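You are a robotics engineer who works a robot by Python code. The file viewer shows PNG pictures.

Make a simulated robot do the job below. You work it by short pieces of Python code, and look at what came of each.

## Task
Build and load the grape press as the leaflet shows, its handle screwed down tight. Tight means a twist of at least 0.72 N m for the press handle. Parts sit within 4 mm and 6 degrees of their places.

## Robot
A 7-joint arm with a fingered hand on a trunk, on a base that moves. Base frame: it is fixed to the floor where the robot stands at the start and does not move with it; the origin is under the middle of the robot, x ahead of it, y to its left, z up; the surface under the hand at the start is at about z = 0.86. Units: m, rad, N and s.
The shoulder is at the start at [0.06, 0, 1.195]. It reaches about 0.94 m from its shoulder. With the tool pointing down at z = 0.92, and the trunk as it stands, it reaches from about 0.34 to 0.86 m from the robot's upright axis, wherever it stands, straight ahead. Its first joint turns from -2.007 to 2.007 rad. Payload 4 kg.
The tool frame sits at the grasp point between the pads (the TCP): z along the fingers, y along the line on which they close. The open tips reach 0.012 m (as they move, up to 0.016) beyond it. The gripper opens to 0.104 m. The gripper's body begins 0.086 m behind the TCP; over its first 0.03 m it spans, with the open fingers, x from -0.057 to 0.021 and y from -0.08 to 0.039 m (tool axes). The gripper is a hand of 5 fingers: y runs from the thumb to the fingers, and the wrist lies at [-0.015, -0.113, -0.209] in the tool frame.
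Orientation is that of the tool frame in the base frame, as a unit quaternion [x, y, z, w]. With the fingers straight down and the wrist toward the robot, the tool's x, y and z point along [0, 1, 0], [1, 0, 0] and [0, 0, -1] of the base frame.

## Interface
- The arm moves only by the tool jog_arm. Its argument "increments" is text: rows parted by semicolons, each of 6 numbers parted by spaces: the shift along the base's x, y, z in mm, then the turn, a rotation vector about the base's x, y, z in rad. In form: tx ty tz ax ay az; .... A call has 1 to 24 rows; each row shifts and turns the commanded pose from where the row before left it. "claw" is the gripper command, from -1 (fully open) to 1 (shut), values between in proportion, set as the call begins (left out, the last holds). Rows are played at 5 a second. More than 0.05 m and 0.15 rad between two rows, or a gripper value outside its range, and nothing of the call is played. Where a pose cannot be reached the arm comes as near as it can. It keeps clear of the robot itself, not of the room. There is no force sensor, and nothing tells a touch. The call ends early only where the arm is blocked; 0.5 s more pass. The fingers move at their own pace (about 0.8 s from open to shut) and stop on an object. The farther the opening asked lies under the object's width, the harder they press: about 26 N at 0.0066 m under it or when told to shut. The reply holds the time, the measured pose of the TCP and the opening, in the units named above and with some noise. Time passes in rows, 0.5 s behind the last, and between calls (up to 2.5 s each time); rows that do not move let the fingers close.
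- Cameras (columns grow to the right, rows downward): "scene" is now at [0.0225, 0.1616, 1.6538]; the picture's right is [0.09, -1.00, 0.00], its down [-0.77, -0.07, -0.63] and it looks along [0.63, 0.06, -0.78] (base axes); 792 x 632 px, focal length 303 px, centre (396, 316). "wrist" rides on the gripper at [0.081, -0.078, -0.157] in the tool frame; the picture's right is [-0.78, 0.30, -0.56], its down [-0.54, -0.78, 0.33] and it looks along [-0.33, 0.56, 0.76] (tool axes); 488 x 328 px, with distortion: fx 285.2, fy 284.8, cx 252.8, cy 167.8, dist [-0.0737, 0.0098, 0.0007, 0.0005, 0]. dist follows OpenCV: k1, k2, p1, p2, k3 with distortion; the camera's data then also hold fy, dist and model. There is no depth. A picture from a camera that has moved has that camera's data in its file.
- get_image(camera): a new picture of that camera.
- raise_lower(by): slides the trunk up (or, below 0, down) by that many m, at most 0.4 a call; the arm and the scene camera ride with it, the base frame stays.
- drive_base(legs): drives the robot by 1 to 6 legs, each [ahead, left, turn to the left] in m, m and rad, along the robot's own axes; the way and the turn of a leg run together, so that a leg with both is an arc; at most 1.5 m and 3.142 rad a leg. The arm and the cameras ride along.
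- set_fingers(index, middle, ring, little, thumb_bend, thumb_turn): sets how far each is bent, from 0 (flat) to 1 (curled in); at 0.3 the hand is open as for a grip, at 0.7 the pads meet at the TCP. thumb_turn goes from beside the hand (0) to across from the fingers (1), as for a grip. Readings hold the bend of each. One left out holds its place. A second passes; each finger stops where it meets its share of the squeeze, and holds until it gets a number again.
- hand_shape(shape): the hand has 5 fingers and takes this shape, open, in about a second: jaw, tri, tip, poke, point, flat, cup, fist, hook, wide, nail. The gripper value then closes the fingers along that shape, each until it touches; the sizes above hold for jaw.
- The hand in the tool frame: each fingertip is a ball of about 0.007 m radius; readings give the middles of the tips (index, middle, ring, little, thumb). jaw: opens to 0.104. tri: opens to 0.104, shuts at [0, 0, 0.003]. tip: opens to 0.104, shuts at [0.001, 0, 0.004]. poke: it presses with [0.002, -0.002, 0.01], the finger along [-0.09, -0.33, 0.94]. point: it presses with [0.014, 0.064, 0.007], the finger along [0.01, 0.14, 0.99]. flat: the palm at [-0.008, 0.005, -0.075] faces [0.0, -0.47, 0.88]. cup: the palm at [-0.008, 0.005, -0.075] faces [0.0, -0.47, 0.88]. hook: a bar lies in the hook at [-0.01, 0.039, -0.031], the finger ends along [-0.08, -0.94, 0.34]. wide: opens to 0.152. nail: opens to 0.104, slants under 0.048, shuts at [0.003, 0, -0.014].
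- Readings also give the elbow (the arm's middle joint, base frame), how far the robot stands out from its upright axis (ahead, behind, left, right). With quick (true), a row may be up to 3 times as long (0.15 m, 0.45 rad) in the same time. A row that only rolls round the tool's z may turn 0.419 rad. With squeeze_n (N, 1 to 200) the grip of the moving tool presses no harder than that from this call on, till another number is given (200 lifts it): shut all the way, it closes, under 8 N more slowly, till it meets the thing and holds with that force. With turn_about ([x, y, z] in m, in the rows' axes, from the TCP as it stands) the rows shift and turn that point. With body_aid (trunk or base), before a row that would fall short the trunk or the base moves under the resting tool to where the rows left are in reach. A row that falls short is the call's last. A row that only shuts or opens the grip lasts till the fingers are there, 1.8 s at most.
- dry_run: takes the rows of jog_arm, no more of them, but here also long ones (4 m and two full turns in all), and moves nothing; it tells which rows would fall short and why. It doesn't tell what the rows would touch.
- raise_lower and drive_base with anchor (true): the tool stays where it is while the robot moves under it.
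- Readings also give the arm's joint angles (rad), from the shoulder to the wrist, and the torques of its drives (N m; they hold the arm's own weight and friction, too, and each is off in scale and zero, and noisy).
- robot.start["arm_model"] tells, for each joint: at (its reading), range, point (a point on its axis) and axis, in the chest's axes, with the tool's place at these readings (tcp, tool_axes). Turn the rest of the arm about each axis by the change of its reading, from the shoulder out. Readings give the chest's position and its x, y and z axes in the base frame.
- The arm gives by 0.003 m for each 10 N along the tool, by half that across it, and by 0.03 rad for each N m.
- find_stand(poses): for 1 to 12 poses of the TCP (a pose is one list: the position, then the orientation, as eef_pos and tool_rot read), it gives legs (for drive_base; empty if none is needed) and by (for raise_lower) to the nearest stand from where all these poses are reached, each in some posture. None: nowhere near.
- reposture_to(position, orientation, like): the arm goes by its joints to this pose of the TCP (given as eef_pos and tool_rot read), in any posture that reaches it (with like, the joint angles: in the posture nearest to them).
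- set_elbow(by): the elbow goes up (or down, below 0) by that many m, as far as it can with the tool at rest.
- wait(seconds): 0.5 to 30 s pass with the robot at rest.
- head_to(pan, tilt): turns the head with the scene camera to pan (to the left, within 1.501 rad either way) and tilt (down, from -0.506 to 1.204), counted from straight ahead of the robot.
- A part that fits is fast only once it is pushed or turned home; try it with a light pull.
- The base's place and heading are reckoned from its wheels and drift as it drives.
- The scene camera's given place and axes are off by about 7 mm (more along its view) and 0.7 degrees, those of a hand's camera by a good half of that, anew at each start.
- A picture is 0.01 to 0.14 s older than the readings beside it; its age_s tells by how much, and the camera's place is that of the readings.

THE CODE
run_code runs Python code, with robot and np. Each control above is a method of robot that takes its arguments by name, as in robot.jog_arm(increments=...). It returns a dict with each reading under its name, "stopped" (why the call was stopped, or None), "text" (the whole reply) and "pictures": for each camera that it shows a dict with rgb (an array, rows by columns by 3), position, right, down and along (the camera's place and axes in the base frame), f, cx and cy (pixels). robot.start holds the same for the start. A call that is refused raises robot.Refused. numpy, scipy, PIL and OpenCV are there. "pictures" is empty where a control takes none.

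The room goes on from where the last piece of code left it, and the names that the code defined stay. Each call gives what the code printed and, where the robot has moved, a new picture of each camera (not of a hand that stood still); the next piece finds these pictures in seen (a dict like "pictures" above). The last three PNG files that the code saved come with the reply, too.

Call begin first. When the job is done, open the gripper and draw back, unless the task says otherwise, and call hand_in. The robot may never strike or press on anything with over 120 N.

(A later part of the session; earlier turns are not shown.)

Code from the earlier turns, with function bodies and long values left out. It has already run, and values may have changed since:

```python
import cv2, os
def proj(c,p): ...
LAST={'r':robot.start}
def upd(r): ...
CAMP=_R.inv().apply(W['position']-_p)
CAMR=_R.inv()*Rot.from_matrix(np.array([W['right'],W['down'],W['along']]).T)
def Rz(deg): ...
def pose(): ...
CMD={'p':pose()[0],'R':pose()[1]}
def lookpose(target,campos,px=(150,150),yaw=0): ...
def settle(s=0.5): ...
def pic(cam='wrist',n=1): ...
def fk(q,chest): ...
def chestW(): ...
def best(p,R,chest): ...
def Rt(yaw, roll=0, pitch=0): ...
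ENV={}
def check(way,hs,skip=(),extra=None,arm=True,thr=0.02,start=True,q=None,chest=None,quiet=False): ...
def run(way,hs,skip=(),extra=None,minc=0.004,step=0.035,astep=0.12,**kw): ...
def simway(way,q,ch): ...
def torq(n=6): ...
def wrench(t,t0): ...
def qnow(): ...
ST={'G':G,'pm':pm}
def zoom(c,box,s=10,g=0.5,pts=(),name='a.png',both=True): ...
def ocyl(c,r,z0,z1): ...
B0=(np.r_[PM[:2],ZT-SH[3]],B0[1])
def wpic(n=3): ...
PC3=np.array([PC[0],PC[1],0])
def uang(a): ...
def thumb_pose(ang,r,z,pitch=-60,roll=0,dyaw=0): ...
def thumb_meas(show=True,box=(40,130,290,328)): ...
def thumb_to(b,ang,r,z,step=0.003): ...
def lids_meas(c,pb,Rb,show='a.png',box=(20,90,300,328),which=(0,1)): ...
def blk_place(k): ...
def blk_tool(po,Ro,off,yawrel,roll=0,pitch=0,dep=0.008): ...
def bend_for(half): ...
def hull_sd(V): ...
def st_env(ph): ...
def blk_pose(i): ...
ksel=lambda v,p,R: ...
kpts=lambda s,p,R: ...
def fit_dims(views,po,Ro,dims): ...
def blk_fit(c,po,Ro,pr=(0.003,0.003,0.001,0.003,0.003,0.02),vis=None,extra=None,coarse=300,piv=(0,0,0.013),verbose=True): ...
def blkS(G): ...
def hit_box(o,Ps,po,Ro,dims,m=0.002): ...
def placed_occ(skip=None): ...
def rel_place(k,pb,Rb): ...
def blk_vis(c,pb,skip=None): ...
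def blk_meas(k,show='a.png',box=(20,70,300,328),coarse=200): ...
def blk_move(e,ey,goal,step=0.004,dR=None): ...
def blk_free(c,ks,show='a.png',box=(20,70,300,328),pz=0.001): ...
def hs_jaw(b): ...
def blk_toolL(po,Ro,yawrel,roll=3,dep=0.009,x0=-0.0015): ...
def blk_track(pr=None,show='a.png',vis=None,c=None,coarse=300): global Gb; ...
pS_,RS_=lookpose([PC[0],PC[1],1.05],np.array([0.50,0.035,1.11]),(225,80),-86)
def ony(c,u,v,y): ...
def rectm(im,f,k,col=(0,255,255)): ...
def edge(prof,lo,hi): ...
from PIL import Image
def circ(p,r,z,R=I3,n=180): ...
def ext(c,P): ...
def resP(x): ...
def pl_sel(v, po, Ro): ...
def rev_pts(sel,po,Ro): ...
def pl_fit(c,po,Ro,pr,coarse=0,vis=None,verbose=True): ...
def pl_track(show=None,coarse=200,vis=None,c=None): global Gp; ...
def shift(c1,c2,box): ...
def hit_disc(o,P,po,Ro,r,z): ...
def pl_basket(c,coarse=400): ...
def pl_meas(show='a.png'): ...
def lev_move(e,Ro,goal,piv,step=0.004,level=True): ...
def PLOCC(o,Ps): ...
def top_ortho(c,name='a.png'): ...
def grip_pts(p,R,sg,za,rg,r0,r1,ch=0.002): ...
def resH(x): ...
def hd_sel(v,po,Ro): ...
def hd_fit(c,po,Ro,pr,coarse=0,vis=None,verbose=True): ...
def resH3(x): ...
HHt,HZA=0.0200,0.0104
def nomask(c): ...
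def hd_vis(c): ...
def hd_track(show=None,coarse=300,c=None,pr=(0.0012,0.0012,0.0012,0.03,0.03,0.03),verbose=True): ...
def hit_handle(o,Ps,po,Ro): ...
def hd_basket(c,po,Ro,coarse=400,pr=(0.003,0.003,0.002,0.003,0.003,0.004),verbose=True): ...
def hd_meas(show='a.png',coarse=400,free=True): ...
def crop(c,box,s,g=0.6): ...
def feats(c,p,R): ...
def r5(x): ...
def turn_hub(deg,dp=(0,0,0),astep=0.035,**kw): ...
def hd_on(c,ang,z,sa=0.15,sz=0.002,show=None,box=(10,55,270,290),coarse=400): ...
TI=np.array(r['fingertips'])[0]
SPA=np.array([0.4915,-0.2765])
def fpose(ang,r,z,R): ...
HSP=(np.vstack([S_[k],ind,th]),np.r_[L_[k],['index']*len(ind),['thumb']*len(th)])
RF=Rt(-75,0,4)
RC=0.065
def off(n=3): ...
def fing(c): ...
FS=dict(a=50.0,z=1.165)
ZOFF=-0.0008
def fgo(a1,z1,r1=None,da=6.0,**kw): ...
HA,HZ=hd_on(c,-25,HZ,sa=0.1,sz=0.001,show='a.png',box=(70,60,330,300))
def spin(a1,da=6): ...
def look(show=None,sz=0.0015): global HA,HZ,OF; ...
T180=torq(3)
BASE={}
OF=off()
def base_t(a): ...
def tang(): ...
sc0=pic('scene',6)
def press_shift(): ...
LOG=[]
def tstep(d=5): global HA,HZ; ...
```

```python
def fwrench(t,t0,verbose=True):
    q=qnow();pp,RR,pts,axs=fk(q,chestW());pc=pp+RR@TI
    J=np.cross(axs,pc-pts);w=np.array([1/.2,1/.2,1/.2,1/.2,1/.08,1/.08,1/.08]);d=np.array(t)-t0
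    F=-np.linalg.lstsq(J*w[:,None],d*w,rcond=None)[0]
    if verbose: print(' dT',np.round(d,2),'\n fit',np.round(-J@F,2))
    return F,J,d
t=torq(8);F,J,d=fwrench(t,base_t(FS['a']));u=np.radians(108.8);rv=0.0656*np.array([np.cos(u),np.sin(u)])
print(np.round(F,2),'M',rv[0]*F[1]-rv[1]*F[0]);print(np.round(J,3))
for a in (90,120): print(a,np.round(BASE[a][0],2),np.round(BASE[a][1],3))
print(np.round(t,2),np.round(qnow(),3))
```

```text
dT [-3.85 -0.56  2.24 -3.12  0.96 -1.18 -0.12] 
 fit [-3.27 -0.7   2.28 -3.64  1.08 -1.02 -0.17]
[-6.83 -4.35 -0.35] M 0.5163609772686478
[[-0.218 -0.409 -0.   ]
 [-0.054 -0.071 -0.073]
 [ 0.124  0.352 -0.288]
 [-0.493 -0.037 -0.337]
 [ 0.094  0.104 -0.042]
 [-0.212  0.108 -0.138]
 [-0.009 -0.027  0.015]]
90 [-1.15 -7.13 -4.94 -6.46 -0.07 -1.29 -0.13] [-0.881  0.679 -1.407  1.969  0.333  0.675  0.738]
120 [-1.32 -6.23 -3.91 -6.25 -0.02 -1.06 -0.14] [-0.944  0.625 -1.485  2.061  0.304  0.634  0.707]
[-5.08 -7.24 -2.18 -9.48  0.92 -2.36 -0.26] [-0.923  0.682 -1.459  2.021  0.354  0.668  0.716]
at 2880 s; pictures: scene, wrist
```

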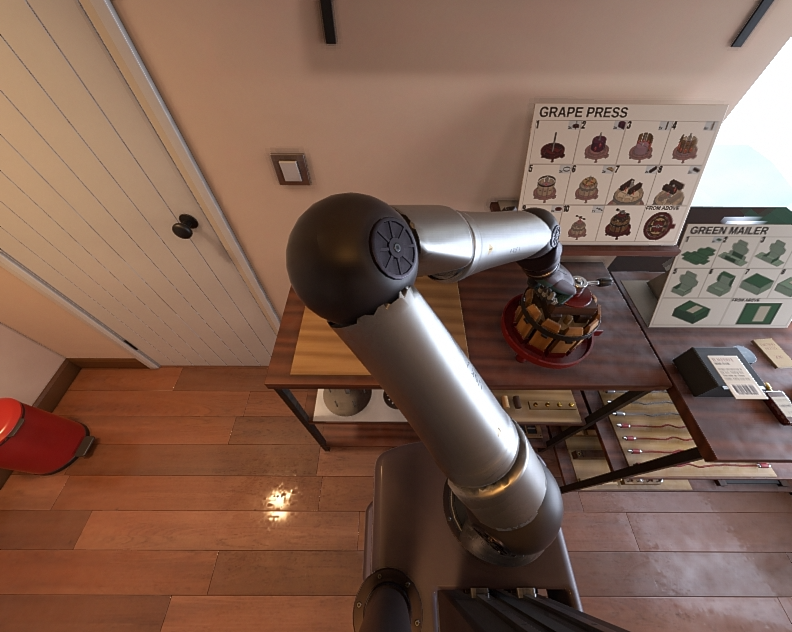

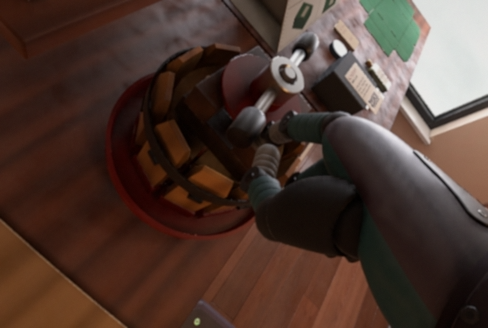

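```python
def tstep(d=5):
    global HA,HZ
    fgo(FS['a']-d,FS['z'],da=1.25);t=torq(5);F,J,dd=fwrench(t,base_t(FS['a']),False);ti=np.array(LAST['r']['fingertips'][0])
    c=wpic(3);po=np.r_[ST['pb'][:2],HZ+ST['pb'][2]-B0[0][2]];pb,Rb,Ps=hd_basket(c,po,Rz(HA),coarse=200,verbose=False);po=np.r_[pb[:2],HZ+pb[2]-B0[0][2]]
    pf,Rf,P=hd_fit(c,po,Rz(HA-d*0.8),(0.0005,0.0005,0.0005,0.002,0.002,0.05),coarse=400,verbose=False);x=Rf.apply([1,0,0]);a=np.degrees(np.arctan2(x[1],x[0]));HA=HA+(a-HA+180)%360-180
    f=fing(c);u=np.radians(f[0]-6);rv=f[1]*np.array([np.cos(u),np.sin(u)]);M=rv[0]*F[1]-rv[1]*F[0]
    print('cmd %.0f finger %.1f r %.1f z %.1f handle %.1f | F'%(FS['a'],f[0],f[1]*1000,(f[2]-HZ-HZA)*1000,HA%360),np.round(F,1),'M %.2f'%M,'tip',np.round((ti-TI)*1000,1),'basket',np.round((pb-B0[0])*1000,1),'yaw %.1f'%np.degrees((Rb*B0[1].inv()).as_rotvec()[2]),'scene',*press_shift());print('     dT',np.round(dd,2),'fit',np.round(-J@F,2))
    LOG.append((FS['a'],HA,F,M,dd,J));ST['c']=c;return M
for k in range(3):
    M=tstep(4)
    if M>0.9: break
zoom(ST['c'],(90,20,350,260),3.5,0.55,[],name='a.png')
```

```text
cmd -1339 finger 106.3 r 66.7 z -2.6 handle 92.5 | F [-8.6 -1.8 -0.4] M 0.58 tip [ 0.3 -1.2  1.7] basket [-1.2  1.4 -1.3] yaw -0.2 scene [-0.06 -0.18] [ 0.08 -0.18]
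     dT [-3.09 -0.39  1.54 -4.08  0.9  -1.79 -0.07] fit [-2.63 -0.63  1.59 -4.44  0.99 -1.68 -0.12]
cmd -1343 finger 102.6 r 66.1 z -1.2 handle 89.0 | F [-10.5  -0.2  -0.6] M 0.69 tip [ 0.8 -0.3 -0.1] basket [-0.9  1.6 -0.6] yaw -0.1 scene [-0.02 -0.2 ] [ 0.14 -0.24]
     dT [-2.78 -0.55  1.14 -5.04  0.91 -2.42 -0.08] fit [-2.37 -0.65  1.17 -5.4   1.   -2.3  -0.09]
cmd -1347 finger 98.6 r 66.1 z -0.5 handle 85.1 | F [-11.9   0.5   0. ] M 0.78 tip [ 1.2 -1.1 -0.4] basket [-1.4  2.9 -0.8] yaw -0.0 scene [-0.12 -0.2 ] [ 0.14 -0.25]
     dT [-2.84 -0.56  1.21 -5.35  0.99 -2.73 -0.07] fit [-2.36 -0.63  1.26 -5.82  1.08 -2.59 -0.09]
at 2891 s; pictures: scene, wrist, a.png
```

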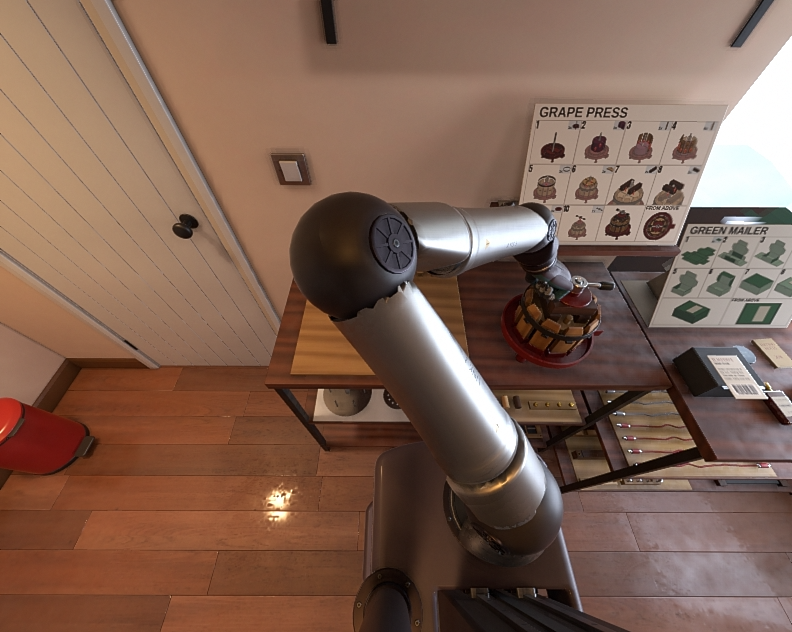

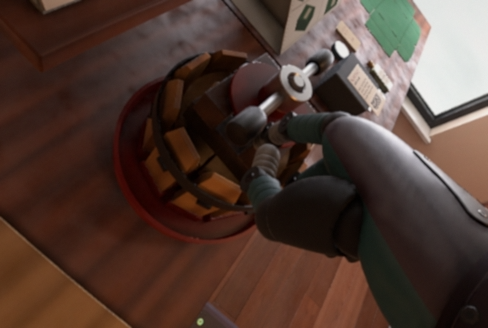

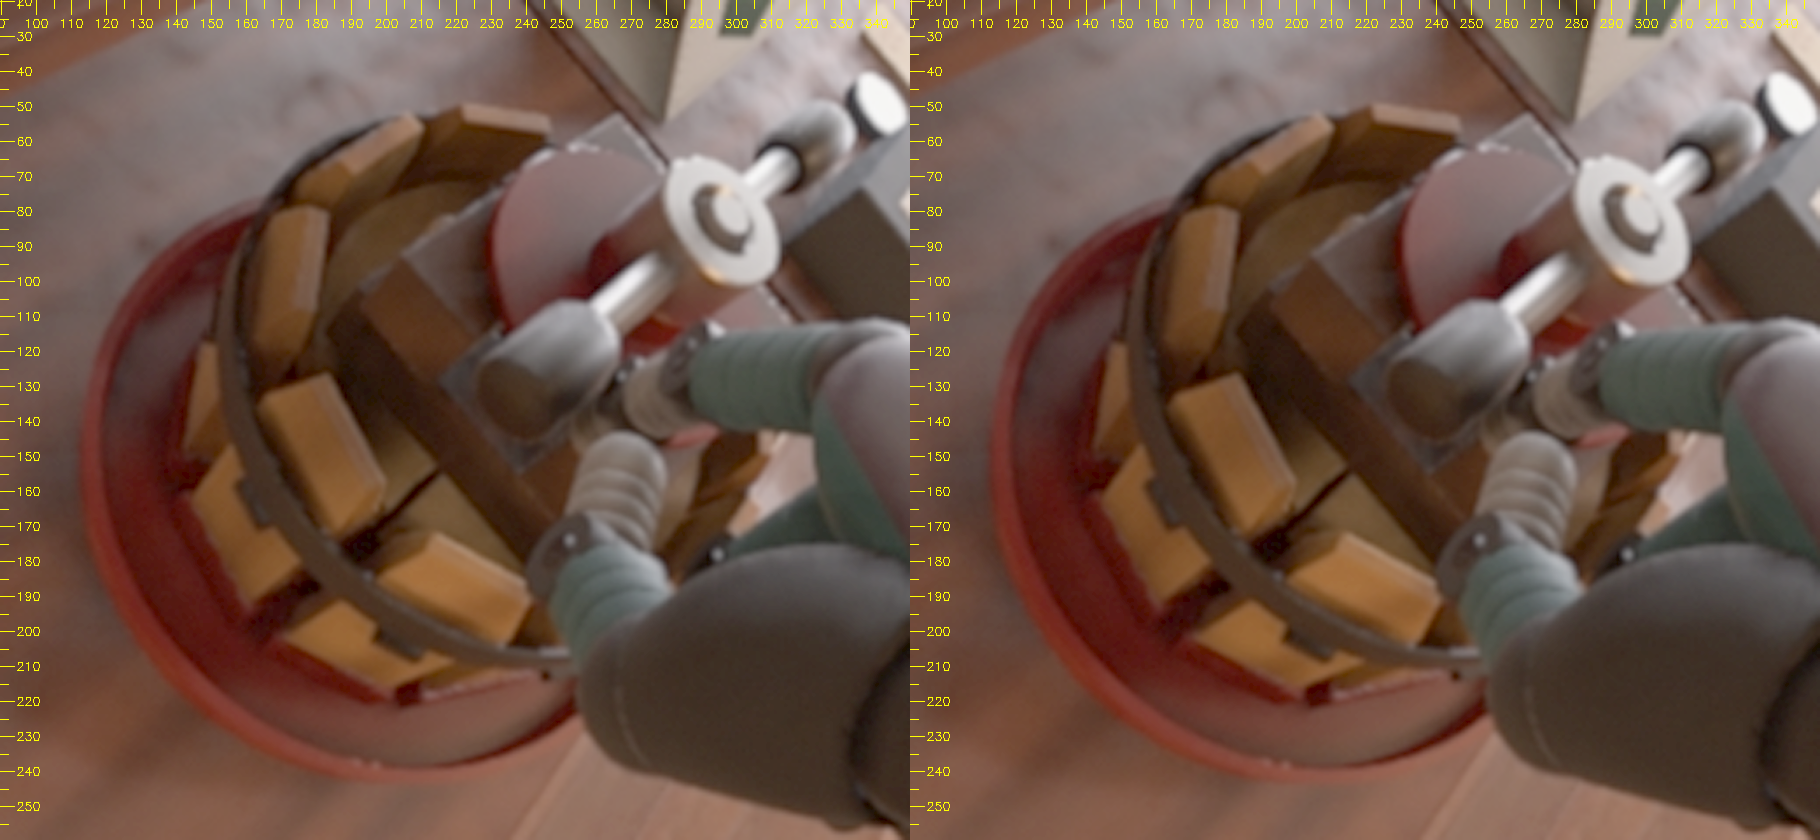

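```python
HA0=HA
fgo(FS['a']+14,FS['z'],da=1.75);settle();print(np.round(fwrench(torq(3),base_t(FS['a']),False)[0],1))
c=wpic(4);HA,HZ=hd_on(c,HA,HZ,sa=0.05,sz=0.001);print(HA%360,fing(c))
zf=FS['z'];fgo(FS['a'],zf+0.032);fgo(-1380,zf+0.032,da=6);fgo(-1380,zf);settle();OF=off();fgo(-1380,zf)
c=wpic(4);HA,HZ=hd_on(c,HA,HZ,sa=0.05,sz=0.001,show='a.png',box=(90,20,350,260));print(HA%360,fing(c),HZ+HZA)
```

```text
[1.9 1.  0.2]
  basket shift mm [-2.4  1.9 -0. ] rot [-0.09  0.35 -0.16] (308, 384, 0.45)
  handle angle -1354.8  gap to boss 3.3 mm  off-axis [0.5 0.2] 118
85.16323859883278 (np.float64(106.04267051253417), np.float64(0.06452508005964501), np.float64(1.0974603140504426))
  basket shift mm [-1.1  2.3  0.5] rot [-0.07  0.29 -0.16] (234, 260, 0.47)
  handle angle -1355.1  gap to boss 3.6 mm  off-axis [ 0.5 -0.2] 41
84.86598751610336 (np.float64(58.82406928544075), np.float64(0.06515724488084364), np.float64(1.0965311067411703)) 1.0985951321606775
at 2903 s; pictures: scene, wrist, a.png
```

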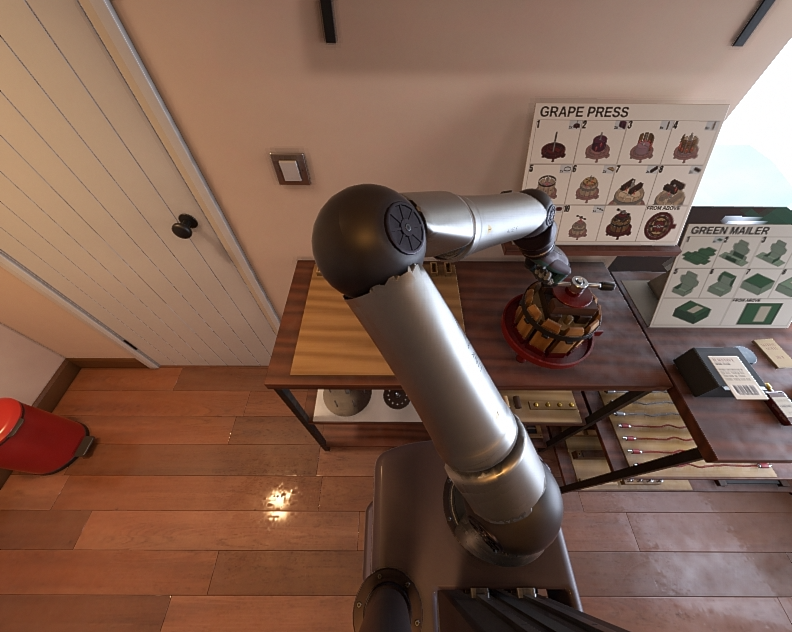

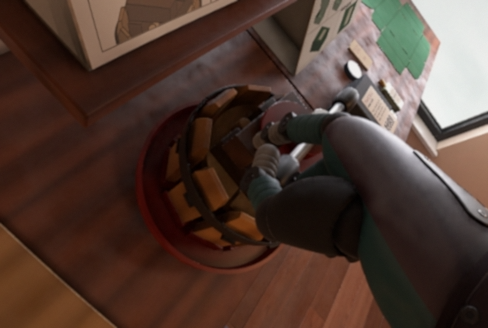

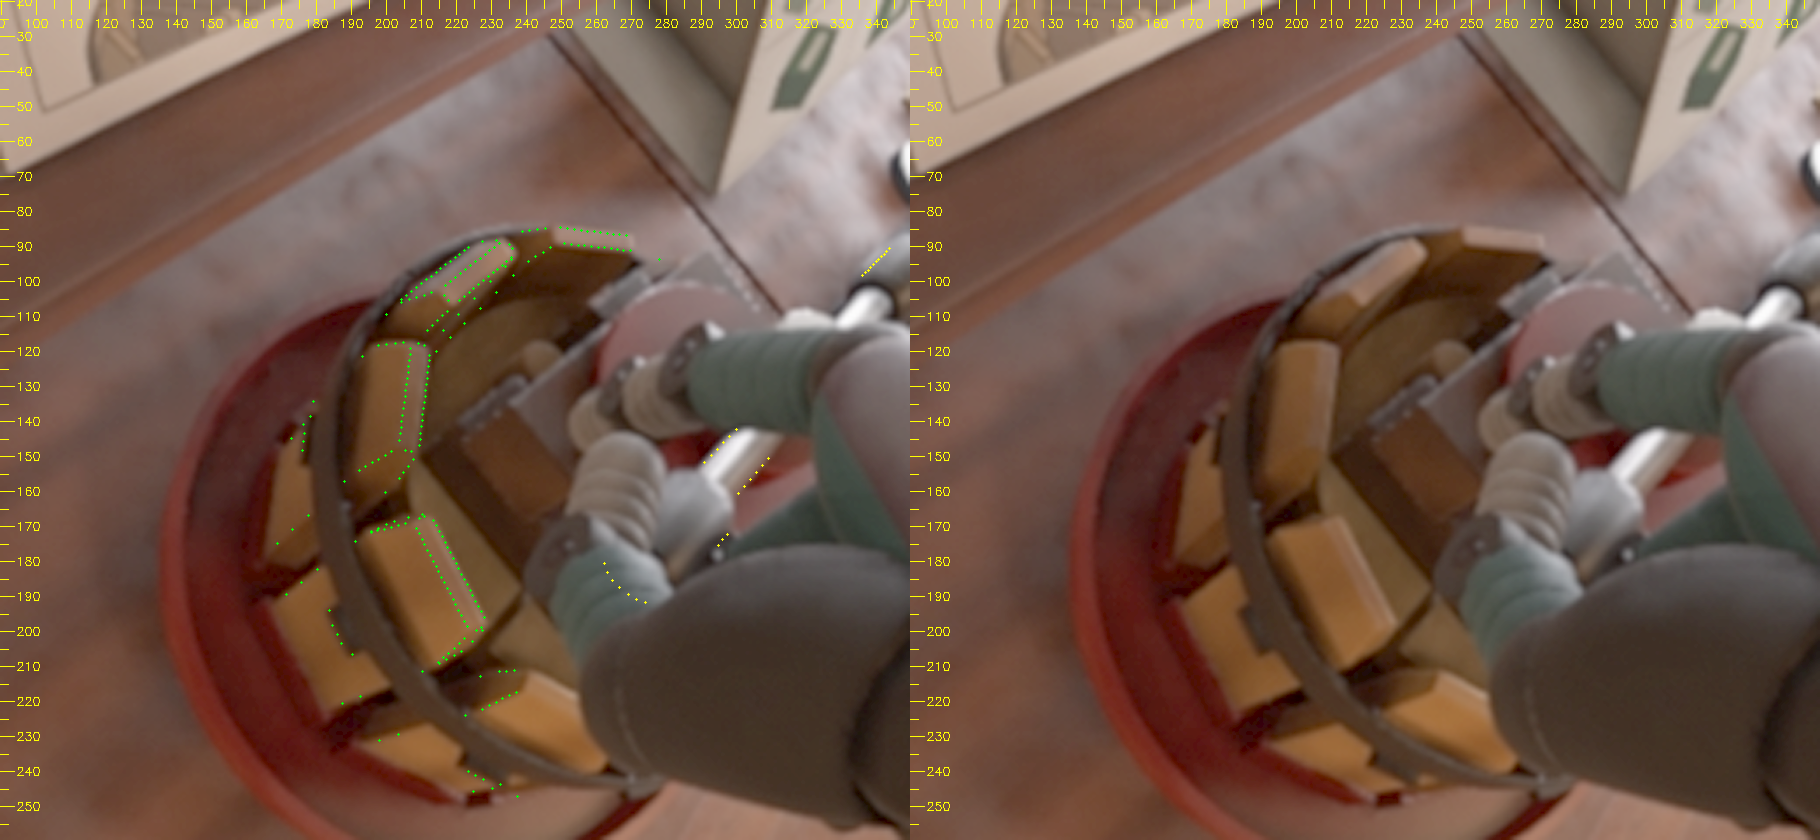

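```python
print(pS_,np.round(RS_.as_matrix(),2),'cam',pS_+RS_.apply(CAMP))
fgo(FS['a'],FS['z']+0.045);settle()
ENV['hdisc']=ocyl(PC3[:2],0.081,1.085,1.112)
tgt=np.r_[SPA,1.087]
for cam,yw,px in [(tgt+[0.0,0.19,0.03],-60,(150,170)),(tgt+[-0.05,0.19,0.03],-50,(150,170)),(tgt+[-0.13,0.13,0.03],-20,(150,170)),(tgt+[-0.19,0.03,0.03],10,(150,170)),(tgt+[-0.13,0.13,0.03],-50,(150,170)),(tgt+[-0.13,0.13,0.03],-80,(150,170)),(tgt+[-0.08,0.17,0.03],-90,(150,170))]:
    p,R=lookpose(tgt,cam,px=px,yaw=yw);print(np.round(cam-tgt,2),yw,'tcp',np.round(p,3),'z',np.round(R.apply([0,0,1]),2),'wrist',np.round(p+R.apply([-0.015,-0.113,-0.209]),2),best(p,R,chestW()))
    check([(p,R),(p,R)],HSP,start=False,arm=False,thr=0.05)
```

```text
[ 0.4254 -0.1202  1.0202] [[ 1.    0.09 -0.  ]
 [ 0.08 -0.85 -0.53]
 [-0.05  0.52 -0.85]] cam [0.5   0.035 1.11 ]
[0.   0.19 0.03] -60 tcp [ 0.427 -0.27   1.119] z [-0.11 -0.83 -0.54] wrist [ 0.39 -0.04  1.15] ('ok margin 0.52', array([-0.93,  1.45, -1.39,  2.14, -0.75,  0.34,  1.97]))
clearance: {'hdisc': (8, 'thumb', 0), 'rod': (41, 'thumb', 0)} 
[-0.05  0.19  0.03] -50 tcp [ 0.424 -0.28   1.116] z [ 0.13 -0.83 -0.54] wrist [ 0.33 -0.06  1.15] ('ok margin 0.34', array([-0.94,  1.76, -1.5 ,  2.31, -0.03, -0.19,  1.48]))
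clearance: {'hdisc': (6, 'thumb', 0), 'rod': (44, 'thumb', 0)} 
[-0.13  0.13  0.03] -20 tcp [ 0.444 -0.322  1.114] z [ 0.52 -0.65 -0.55] wrist [ 0.26 -0.18  1.15] ('ok margin 0.30', array([-0.07,  0.81, -0.91,  2.35,  0.02, -1.36,  0.29]))
clearance: {'hdisc': (5, 'thumb', 0), 'rod': (37, 'thumb', 0), 'plate': (50, 'thumb', 0)} 
[-0.19  0.03  0.03] 10 tcp [ 0.47  -0.342  1.111] z [ 0.81 -0.18 -0.55] wrist [ 0.23 -0.34  1.14] ('ok margin 0.55', array([ 1.4 ,  0.74,  0.36,  1.98, -1.19, -1.2 ,  0.07]))
clearance: {'hdisc': (2, 'thumb', 0), 'rod': (41, 'thumb', 0)} 
[-0.13  0.13  0.03] -50 tcp [ 0.437 -0.323  1.09 ] z [ 0.63 -0.54 -0.56] wrist [ 0.25 -0.18  1.11] ('ok margin 0.31', array([ 0.07,  0.86, -0.72,  2.35,  0.15, -1.47,  0.54]))
clearance: {'hdisc': (-14, 'thumb', 0), 'plate': (38, 'thumb', 0), 'rod': (43, 'thumb', 0), 'bN': (44, 'thumb', 0), 'boss': (46, 'thumb', 0)} 
[-0.13  0.13  0.03] -80 tcp [ 0.437 -0.317  1.064] z [ 0.74 -0.44 -0.51] wrist [ 0.26 -0.16  1.08] ('ok margin 0.33', array([ 0.21,  0.91, -0.5 ,  2.33,  0.28, -1.55,  0.79]))
clearance: {'hdisc': (-22, 'thumb', 0), 'plate': (26, 'thumb', 0), 'st216': (29, 'ring', 0), 'st180': (29, 'ring', 0), 'bN': (30, 'thumb', 0), 'st144': (42, 'thumb', 0), 'boss': (43, 'thumb', 0), 'bR': (48, 'middle', 0), 'st252': (50, 'middle', 0)} 
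[-0.08  0.17  0.03] -90 tcp [ 0.423 -0.295  1.073] z [ 0.5  -0.69 -0.53] wrist [ 0.3  -0.09  1.09] ('ok margin 0.32', array([-0.62,  1.3 , -1.02,  2.33,  0.96, -0.83,  0.92]))
clearance: {'hdisc': (-18, 'thumb', 0), 'plate': (32, 'thumb', 0), 'bN': (35, 'thumb', 0), 'st180': (42, 'ring', 0), 'st144': (45, 'middle', 0), 'boss': (46, 'thumb', 0), 'st216': (49, 'middle', 0)}
at 2906 s; pictures: scene, wrist
```

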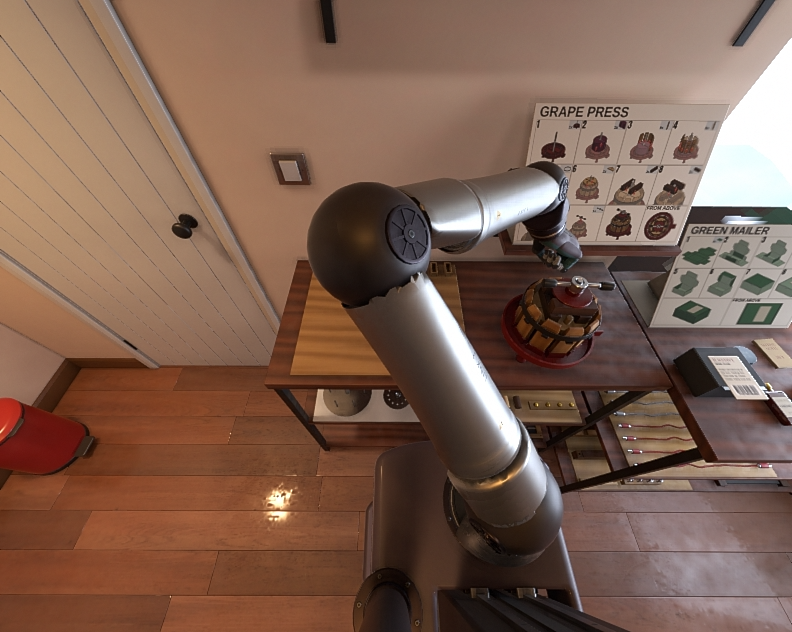

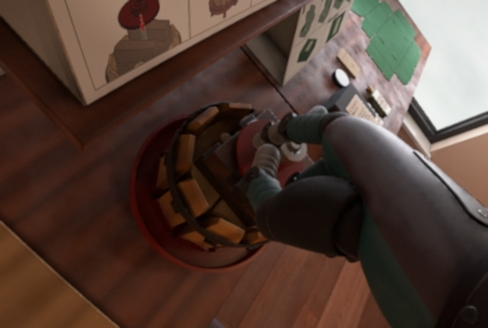

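```python
for d,rz in [((0.05,0.02,-0.025),0),((0.0,0.0,-0.025),-15),((0.0,0.0,-0.025),15),((0.03,0.01,-0.025),-10),((-0.01,-0.01,-0.025),25)]:
    R=Rz(rz)*RS_;p=pS_+d;cam=p+R.apply(CAMP)
    way=[([0.50,-0.08,1.14],Rt(-80)),(p+[0,0.03,0.05],R),(p,R)]
    o,q=simway([(CMD['p'],CMD['R'])]+way,qnow(),chestW());v=(R*CAMR).inv().apply(tgt-cam)
    print(d,rz,'cam-tgt',np.round(cam-tgt,3),'px',np.round(v[:2]/v[2]*285+[253,168]),o[1][:32],o[-1]);check(way,HSP,thr=0.04)
```

```text
(0.05, 0.02, -0.025) 0 cam-tgt [ 0.059  0.332 -0.002] px [298.  67.] [1] amp 0.5 mg 0.69 q6min 0.86 e [2] amp 0.7 mg 0.71 q6min 0.78 e 0.000 q [-1.19  1.57 -1.35  1.9   0.38  0.78  1.44]
clearance: {'hdisc': (19, 'index', 0), 'st108': (25, 'index', 2), 'st72': (25, 'index', 2), 'hoop': (27, 'index', 2)} ik err 0.0000 margin 0.70 minq6 0.76 q [-1.17  1.5  -1.3   1.9   0.26  0.76  1.54]
(0.0, 0.0, -0.025) -15 cam-tgt [ 0.046  0.287 -0.002] px [235.   1.] [1] amp 0.5 mg 0.74 q6min 0.94 e [2] amp 0.7 mg 0.75 q6min 0.98 e 0.000 q [-1.14  1.57 -1.35  1.9   0.38  0.98  1.52]
clearance: {'hdisc': (19, 'index', 0), 'hoop': (22, 'index', 2), 'st108': (23, 'index', 2), 'st144': (24, 'index', 2)} ik err 0.0000 margin 0.75 minq6 0.83 q [-1.12  1.49 -1.29  1.9   0.27  0.95  1.62]
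(0.0, 0.0, -0.025) 15 cam-tgt [-0.034  0.326 -0.002] px [295.  63.] [1] amp 1.1 mg 0.41 q6min 0.46 e [2] amp 1.1 mg 0.40 q6min 0.31 e 0.000 q [-1.32  1.49 -1.27  2.25  0.46  0.31  1.29]
clearance: {'hdisc': (19, 'index', 0), 'hoop': (20, 'index', 2), 'st108': (23, 'index', 2)} ik err 0.0000 margin 0.40 minq6 0.30 q [-1.31  1.45 -1.25  2.25  0.32  0.3   1.42]
(0.03, 0.01, -0.025) -10 cam-tgt [ 0.064  0.306 -0.002] px [267.  34.] [1] amp 0.4 mg 0.75 q6min 0.93 e [2] amp 0.7 mg 0.76 q6min 0.94 e 0.000 q [-1.14  1.57 -1.36  1.85  0.37  0.94  1.5 ]
clearance: {'hdisc': (19, 'index', 0), 'hoop': (19, 'index', 2), 'st108': (22, 'index', 2), 'st72': (36, 'index', 2)} ik err 0.0000 margin 0.76 minq6 0.83 q [-1.12  1.5  -1.3   1.85  0.26  0.92  1.59]
(-0.01, -0.01, -0.025) 25 cam-tgt [-0.074  0.318 -0.002] px [306.  74.] [1] amp 1.3 mg 0.26 q6min 0.16 e [2] amp 1.3 mg 0.26 q6min -0.02 e 0.000 q [-1.29  1.41 -1.19  2.39  0.49 -0.02  1.18]
clearance: {'hoop': (18, 'index', 2), 'hdisc': (19, 'index', 0), 'st108': (21, 'index', 2), 'st144': (39, 'index', 2)} ik err 0.0000 margin 0.26 minq6 -0.02 q [-1.29  1.41 -1.2   2.39  0.37 -0.02  1.31]
at 2906 s; pictures: none, as the robot has not moved
```

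```python
for dc,yw,px in [((0.05,0.27,0.0),-80,(200,90)),((0.06,0.25,0.0),-70,(170,100)),((0.06,0.26,0.0),-90,(230,80)),((0.07,0.24,0.0),-60,(150,110))]:
    p,R=lookpose(tgt,tgt+dc,px=px,yaw=yw)
    way=[([0.50,-0.08,1.15],Rt(-80)),(p+[0,0.05,0.05],R),(p,R)]
    o,q=simway([(CMD['p'],CMD['R'])]+way,qnow(),chestW())
    print(dc,yw,np.round(p,3),np.round(R.apply([0,0,1]),2),o[1][:32],o[-1]);check(way,HSP,thr=0.04)
```

```text
(0.05, 0.27, 0.0) -80 [ 0.429 -0.161  1.05 ] [-0.22 -0.71 -0.67] [1] amp 0.5 mg 0.73 q6min 0.97 e [2] amp 0.6 mg 0.75 q6min 0.93 e 0.000 q [-1.12  1.68 -1.43  1.9   0.21  0.93  1.44]
clearance: {'hdisc': (-2, 'index', 2), 'bN': (29, 'index', 2)} ik err 0.0000 margin 0.74 minq6 0.83 q [-1.1   1.58 -1.36  1.9   0.06  0.92  1.56]
(0.06, 0.25, 0.0) -70 [ 0.423 -0.172  1.076] [-0.36 -0.72 -0.59] [1] amp 0.3 mg 0.80 q6min 0.98 e [2] amp 0.6 mg 0.82 q6min 1.03 e 0.000 q [-1.05  1.68 -1.45  1.83  0.1   1.03  1.38]
clearance: {'hdisc': (1, 'index', 2)} ik err 0.0000 margin 0.80 minq6 0.83 q [-1.04  1.57 -1.36  1.83 -0.06  1.03  1.51]
(0.06, 0.26, 0.0) -90 [ 0.443 -0.167  1.03 ] [-0.17 -0.65 -0.74] [1] amp 0.4 mg 0.78 q6min 0.95 e [2] amp 0.7 mg 0.78 q6min 0.89 e 0.000 q [-1.07  1.65 -1.41  1.88  0.27  0.89  1.45]
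clearance: {'hdisc': (-4, 'index', 2), 'bN': (6, 'index', 2), 'plate': (21, 'index', 2), 'bL': (27, 'index', 2), 'st108': (28, 'thumb', 2), 'st144': (29, 'index', 2), 'st72': (39, 'index', 2)} ik err 0.0000 margin 0.78 minq6 0.83 q [-1.05  1.56 -1.34  1.88  0.13  0.87  1.56]
(0.07, 0.24, 0.0) -60 [ 0.425 -0.174  1.101] [-0.49 -0.72 -0.5 ] [1] amp 0.3 mg 0.78 q6min 1.00 e [2] amp 0.6 mg 0.80 q6min 1.11 e 0.000 q [-1.    1.66 -1.47  1.77 -0.    1.11  1.27]
clearance: {'hdisc': (19, 'index', 0)} ik err 0.0000 margin 0.76 minq6 0.83 q [-0.98  1.54 -1.36  1.77 -0.17  1.12  1.41]
at 2906 s; pictures: none, as the robot has not moved
```

```python
pS2,RS2=lookpose(tgt,tgt+[0.07,0.24,0.0],px=(150,110),yaw=-60)
way=[([0.50,-0.08,1.16],Rt(-80)),(pS2+[0,0.05,0.05]-OF,RS2),(pS2-OF,RS2)]
run(way,HSP,step=0.015,astep=0.06);settle(1)
cSV=wpic(8)
def side_ortho(c,zc=1.06,half=(0.11,0.07),s=8,g=0.55):
    o=c['position'];d=np.r_[ST['pb'][:2]-o[:2],0];d/=np.linalg.norm(d);rt=np.array([d[1],-d[0],0])
    u=(np.arange(int(2*half[0]*1000*s))+0.5)/s/1000-half[0];v=zc+half[1]-(np.arange(int(2*half[1]*1000*s))+0.5)/s/1000
    U,V=np.meshgrid(u,v);dz=ST['pb'][2]-B0[0][2];P=np.r_[ST['pb'][:2],dz]+U[...,None]*rt+V[...,None]*np.array([0,0,1.])
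    uv=proj(c,P.reshape(-1,3)).astype(np.float32).reshape(*U.shape,2);im=cv2.remap(np.asarray(c['rgb'],np.float32),uv[...,0],uv[...,1],cv2.INTER_CUBIC);im=(255*np.clip(im/255,0,1)**g).astype(np.uint8)
    for z in np.arange(np.ceil((zc-half[1])*100)/100,zc+half[1],0.01):
        y=int((zc+half[1]-z)*1000*s);cv2.line(im,(0,y),(25,y),(255,255,0),1);cv2.putText(im,'%.2f'%z,(28,y+4),0,0.5,(255,255,0),1);cv2.line(im,(int(half[0]*1000*s+0.024*1000*s),y),(int(half[0]*1000*s+0.026*1000*s),y),(255,255,0),1)
    return im
pb,Rb,Ps=hd_basket(cSV,np.r_[SPA,HZ],Rz(HA))
Image.fromarray(side_ortho(cSV)).save('a.png');print(cSV['position'])
```

```text
clearance: {'hdisc': (19, 'index', 0)} ik err 0.0000 margin 0.75 minq6 0.83 q [-0.99  1.54 -1.35  1.77 -0.17  1.13  1.42]
 cmd [ 0.4252 -0.1688  1.0979] err mm [-1.1 -5.4  3. ] deg [-0.  -0.1  0.6] w 0.0 q [-1.01  1.66 -1.47  1.78  0.    1.09  1.27]
  basket shift mm [-1.4  1.   1. ] rot [-0.1  -0.16 -0.24] (414, 705, 0.52)
[ 0.5566 -0.0378  1.0862]
at 2914 s; pictures: scene, wrist, a.png
```

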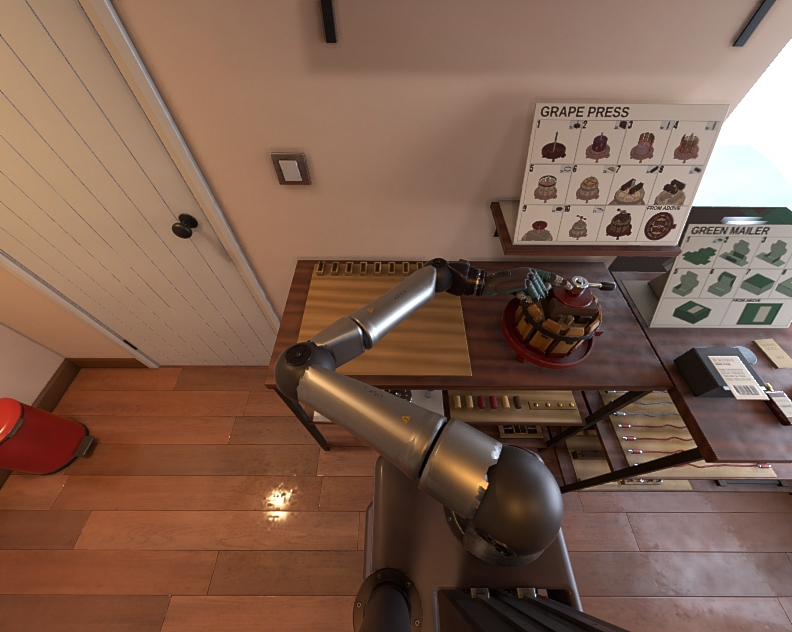

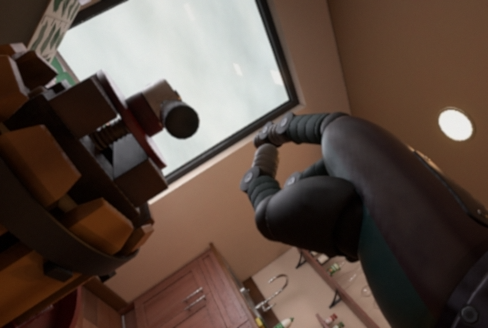

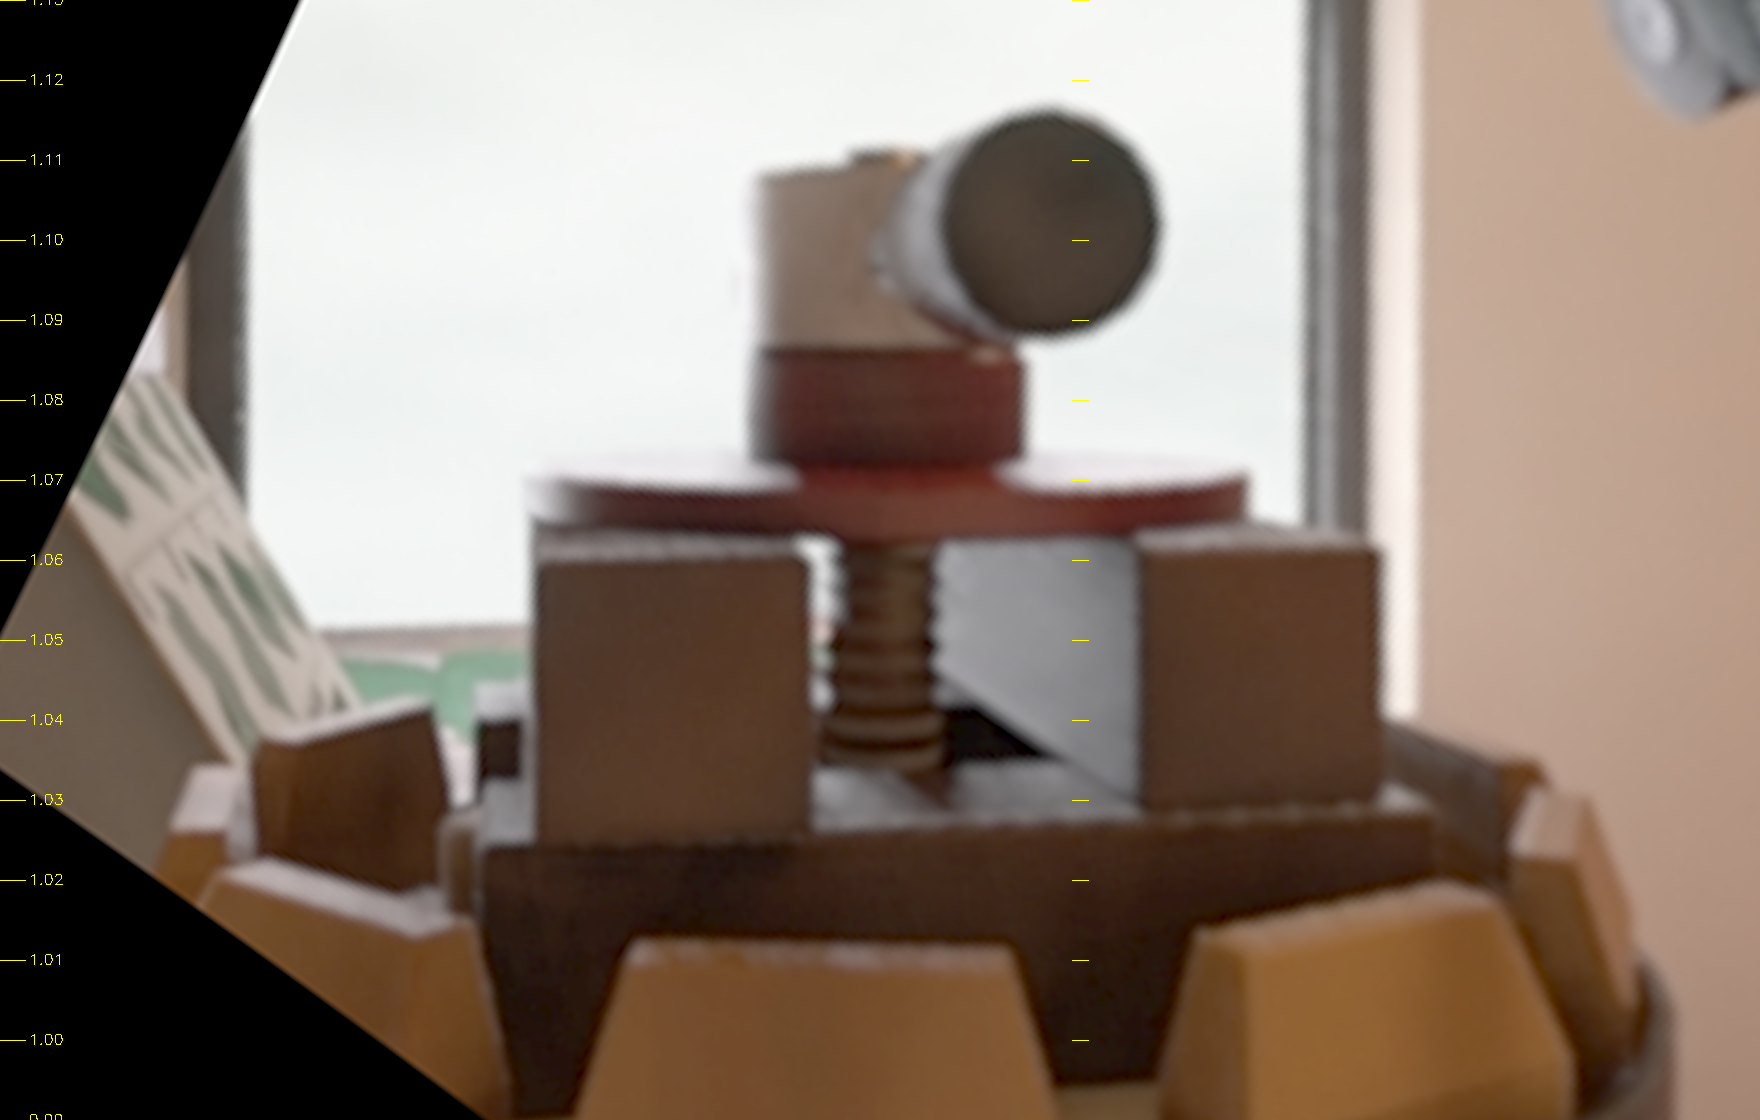

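```python
p,R=fpose(FS['a'],RC,FS['z']+ZOFF,RF)
way=[(CMD['p']+[0,0.05,0.05],RS2),([0.50,-0.08,1.16],Rt(-80)),(p-OF,R)]
run(way,HSP,step=0.015,astep=0.06);settle();print(np.round(qnow(),2))
if qnow()[1]>0.8: upd(robot.set_elbow(by=0.04));settle();print(np.round(qnow(),2))
OF=off();print(OF)
fgo(FS['a'],1.0965);settle();OF=off();fgo(FS['a']+4,1.0965,da=1)
c=wpic(4);HA,HZ=hd_on(c,HA,HZ,sa=0.03,sz=0.001);print(HA%360,fing(c))
tb=torq(4)
for k in range(6):
    fgo(FS['a']+3,FS['z'],da=1);F=fwrench(torq(3),tb,False)[0];print(FS['a']%360,np.round(F,1),np.round((np.array(LAST['r']['fingertips'][0])-TI)*1000,1))
    if np.linalg.norm(F)>17: break
c=wpic(4);HA,HZ=hd_on(c,HA+6,HZ,sa=0.1,sz=0.001,show='a.png',box=(90,20,350,260));print(HA%360,fing(c))
```

```text
clearance: {'hdisc': (19, 'index', 2)} ik err 0.0000 margin 0.77 minq6 0.80 q [-0.78  0.59 -1.29  1.8   0.14  0.8   0.88]
 cmd [ 0.4948 -0.1577  1.1421] err mm [-0.6 -5.4  3. ] deg [-0.  -0.5  0.5] w 0.0 q [-0.82  0.7  -1.43  1.8   0.36  0.82  0.7 ]
[-0.82  0.7  -1.43  1.8   0.36  0.82  0.7 ]
[-0.0007 -0.0056  0.003 ]
  basket shift mm [-1.8  2.3 -0.5] rot [-0.06  0.32 -0.34] (239, 263, 0.44)
  handle angle -1354.3  gap to boss 3.8 mm  off-axis [0.1 0.1] 50
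85.67198078837578 (np.float64(63.00475398124552), np.float64(0.06549946900570275), np.float64(1.0949230061687152))
67 [ 0.  -0.1  0.1] [ 0.4  0.4 -0.4]
70 [-0.2  0.1  0.7] [ 0.4  0.4 -0.4]
73 [ 2.5 -0.1  0.8] [ 1.2 -0.9 -0.3]
76 [ 6.6 -0.2  1.5] [ 0.4 -0.1  0.2]
79 [ 8.7 -1.8  1.2] [-1.2 -1.2  0.4]
82 [ 7.5 -1.3  1.5] [ 1.  -1.1  0.3]
  basket shift mm [-1.5  2.6  0.2] rot [-0.04  0.37 -0.37] (250, 288, 0.42)
  handle angle -1348.0  gap to boss 3.1 mm  off-axis [0.6 0.1] 73
92.01707310199595 (np.float64(77.69916149081224), np.float64(0.06708981201049692), np.float64(1.0945645176478784))
at 2945 s; pictures: scene, wrist, a.png
```

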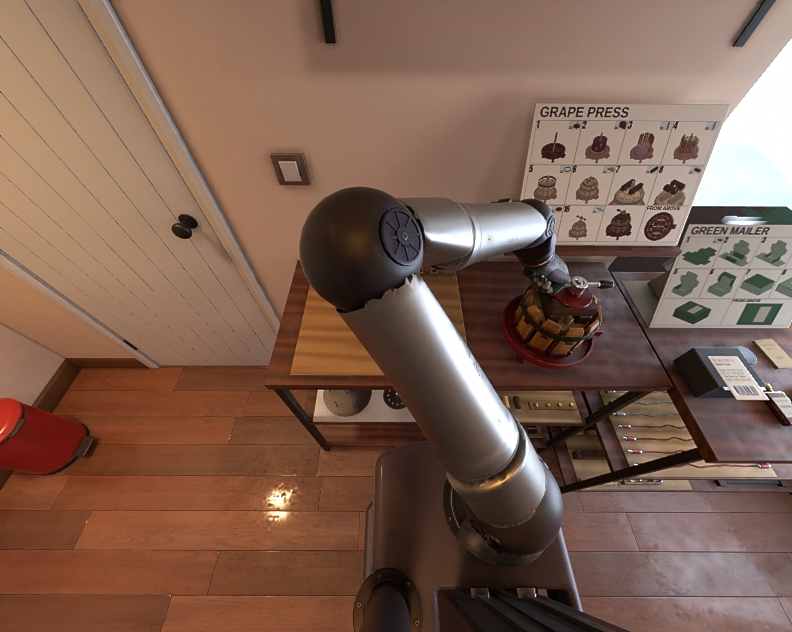

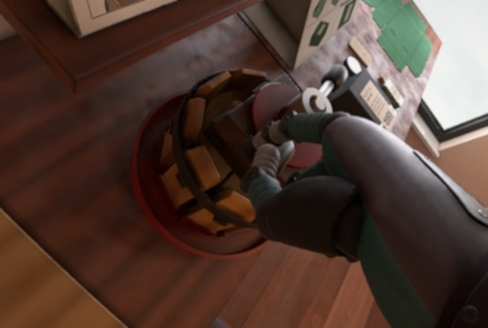

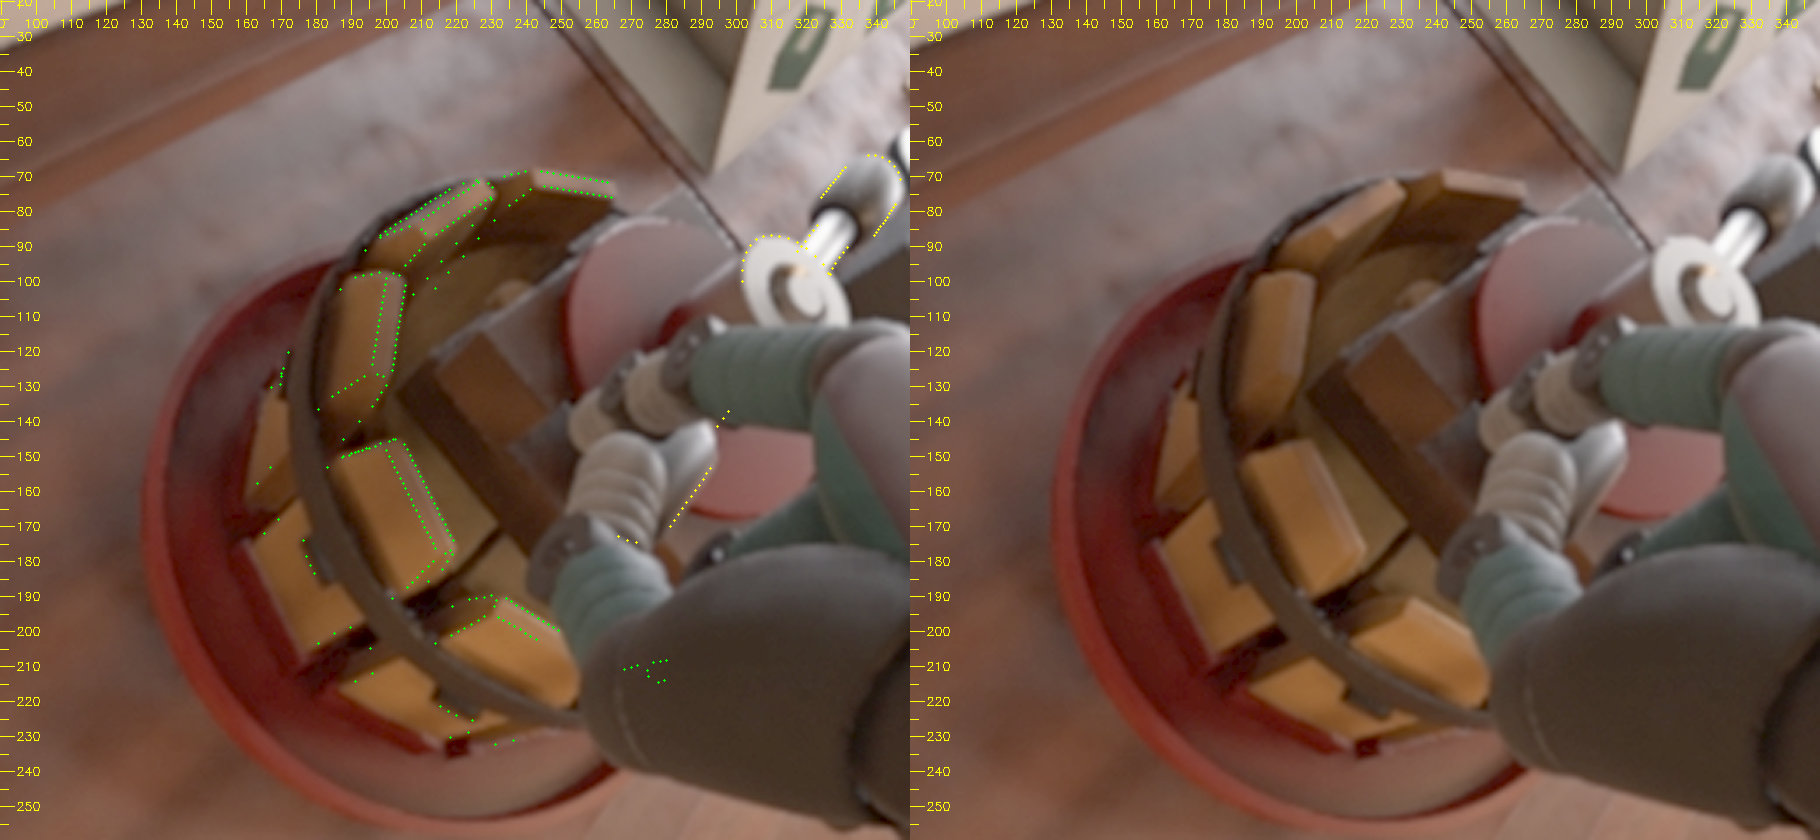

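```python
PITCH=0.004
def zaxis(a): return 1.0975+PITCH*(a+1355)/360     # handle axis height at handle angle a
def spin2(a1,lead,da=6):
    global OF
    while abs(a1-FS['a'])>1e-6:
        a=FS['a']+np.clip(a1-FS['a'],-135,135);fgo(a,zaxis(a+lead)-0.001,da=da);OF=0.5*OF+0.5*off(2)
fgo(FS['a']+30,1.097,da=2.5)
spin2(-900,15);c=wpic(4);HA,HZ=hd_on(c,FS['a']+15,zaxis(FS['a']+15)-HZA,sa=0.1,sz=0.0015);print(fing(c),HZ+HZA,zaxis(HA),OF)
spin2(-540,15);c=wpic(4);HA,HZ=hd_on(c,FS['a']+15,zaxis(FS['a']+15)-HZA,sa=0.1,sz=0.0015);print(fing(c),HZ+HZA,zaxis(HA),OF)
spin2(-180,15);c=wpic(4);HA,HZ=hd_on(c,FS['a']+15,zaxis(FS['a']+15)-HZA,sa=0.1,sz=0.0015,show='a.png',box=(40,20,300,260));print(fing(c),HZ+HZA,zaxis(HA),OF,np.round(qnow(),2))
```

```text
basket shift mm [-0.8  1.8 -0.3] rot [-0.27  0.39 -0.05] (359, 452, 0.41)
  handle angle -882.6  gap to boss 7.4 mm  off-axis [ 0.6 -0.5] 94
(np.float64(178.76266720485168), np.float64(0.06385854195737072), np.float64(1.1031380536658522)) 1.1023713921730138 1.1027487118911168 [-0.0008 -0.0058  0.0047]
  basket shift mm [-0.7 -0.3 -1.2] rot [-0.27  0.39 -0.09] (365, 447, 0.4)
  handle angle -522.9  gap to boss 11.5 mm  off-axis [ 0.6 -0.4] 95
(np.float64(177.4150869879154), np.float64(0.0628674959168316), np.float64(1.108004454239326)) 1.1064867627789308 1.106745746309317 [-0.0006 -0.0062  0.0065]
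  basket shift mm [-1.9  2.1 -1.2] rot [-0.09  0.43 -0.16] (399, 487, 0.41)
  handle angle -162.6  gap to boss 15.4 mm  off-axis [ 0.4 -0.5] 95
(np.float64(178.86193710961197), np.float64(0.06400209156671868), np.float64(1.1100320827793118)) 1.110416865597912 1.1107483797995867 [ 0.0003 -0.0064  0.0068] [-0.81  0.47 -1.47  2.08  0.15  0.56  0.66]
at 3003 s; pictures: scene, wrist, a.png
```

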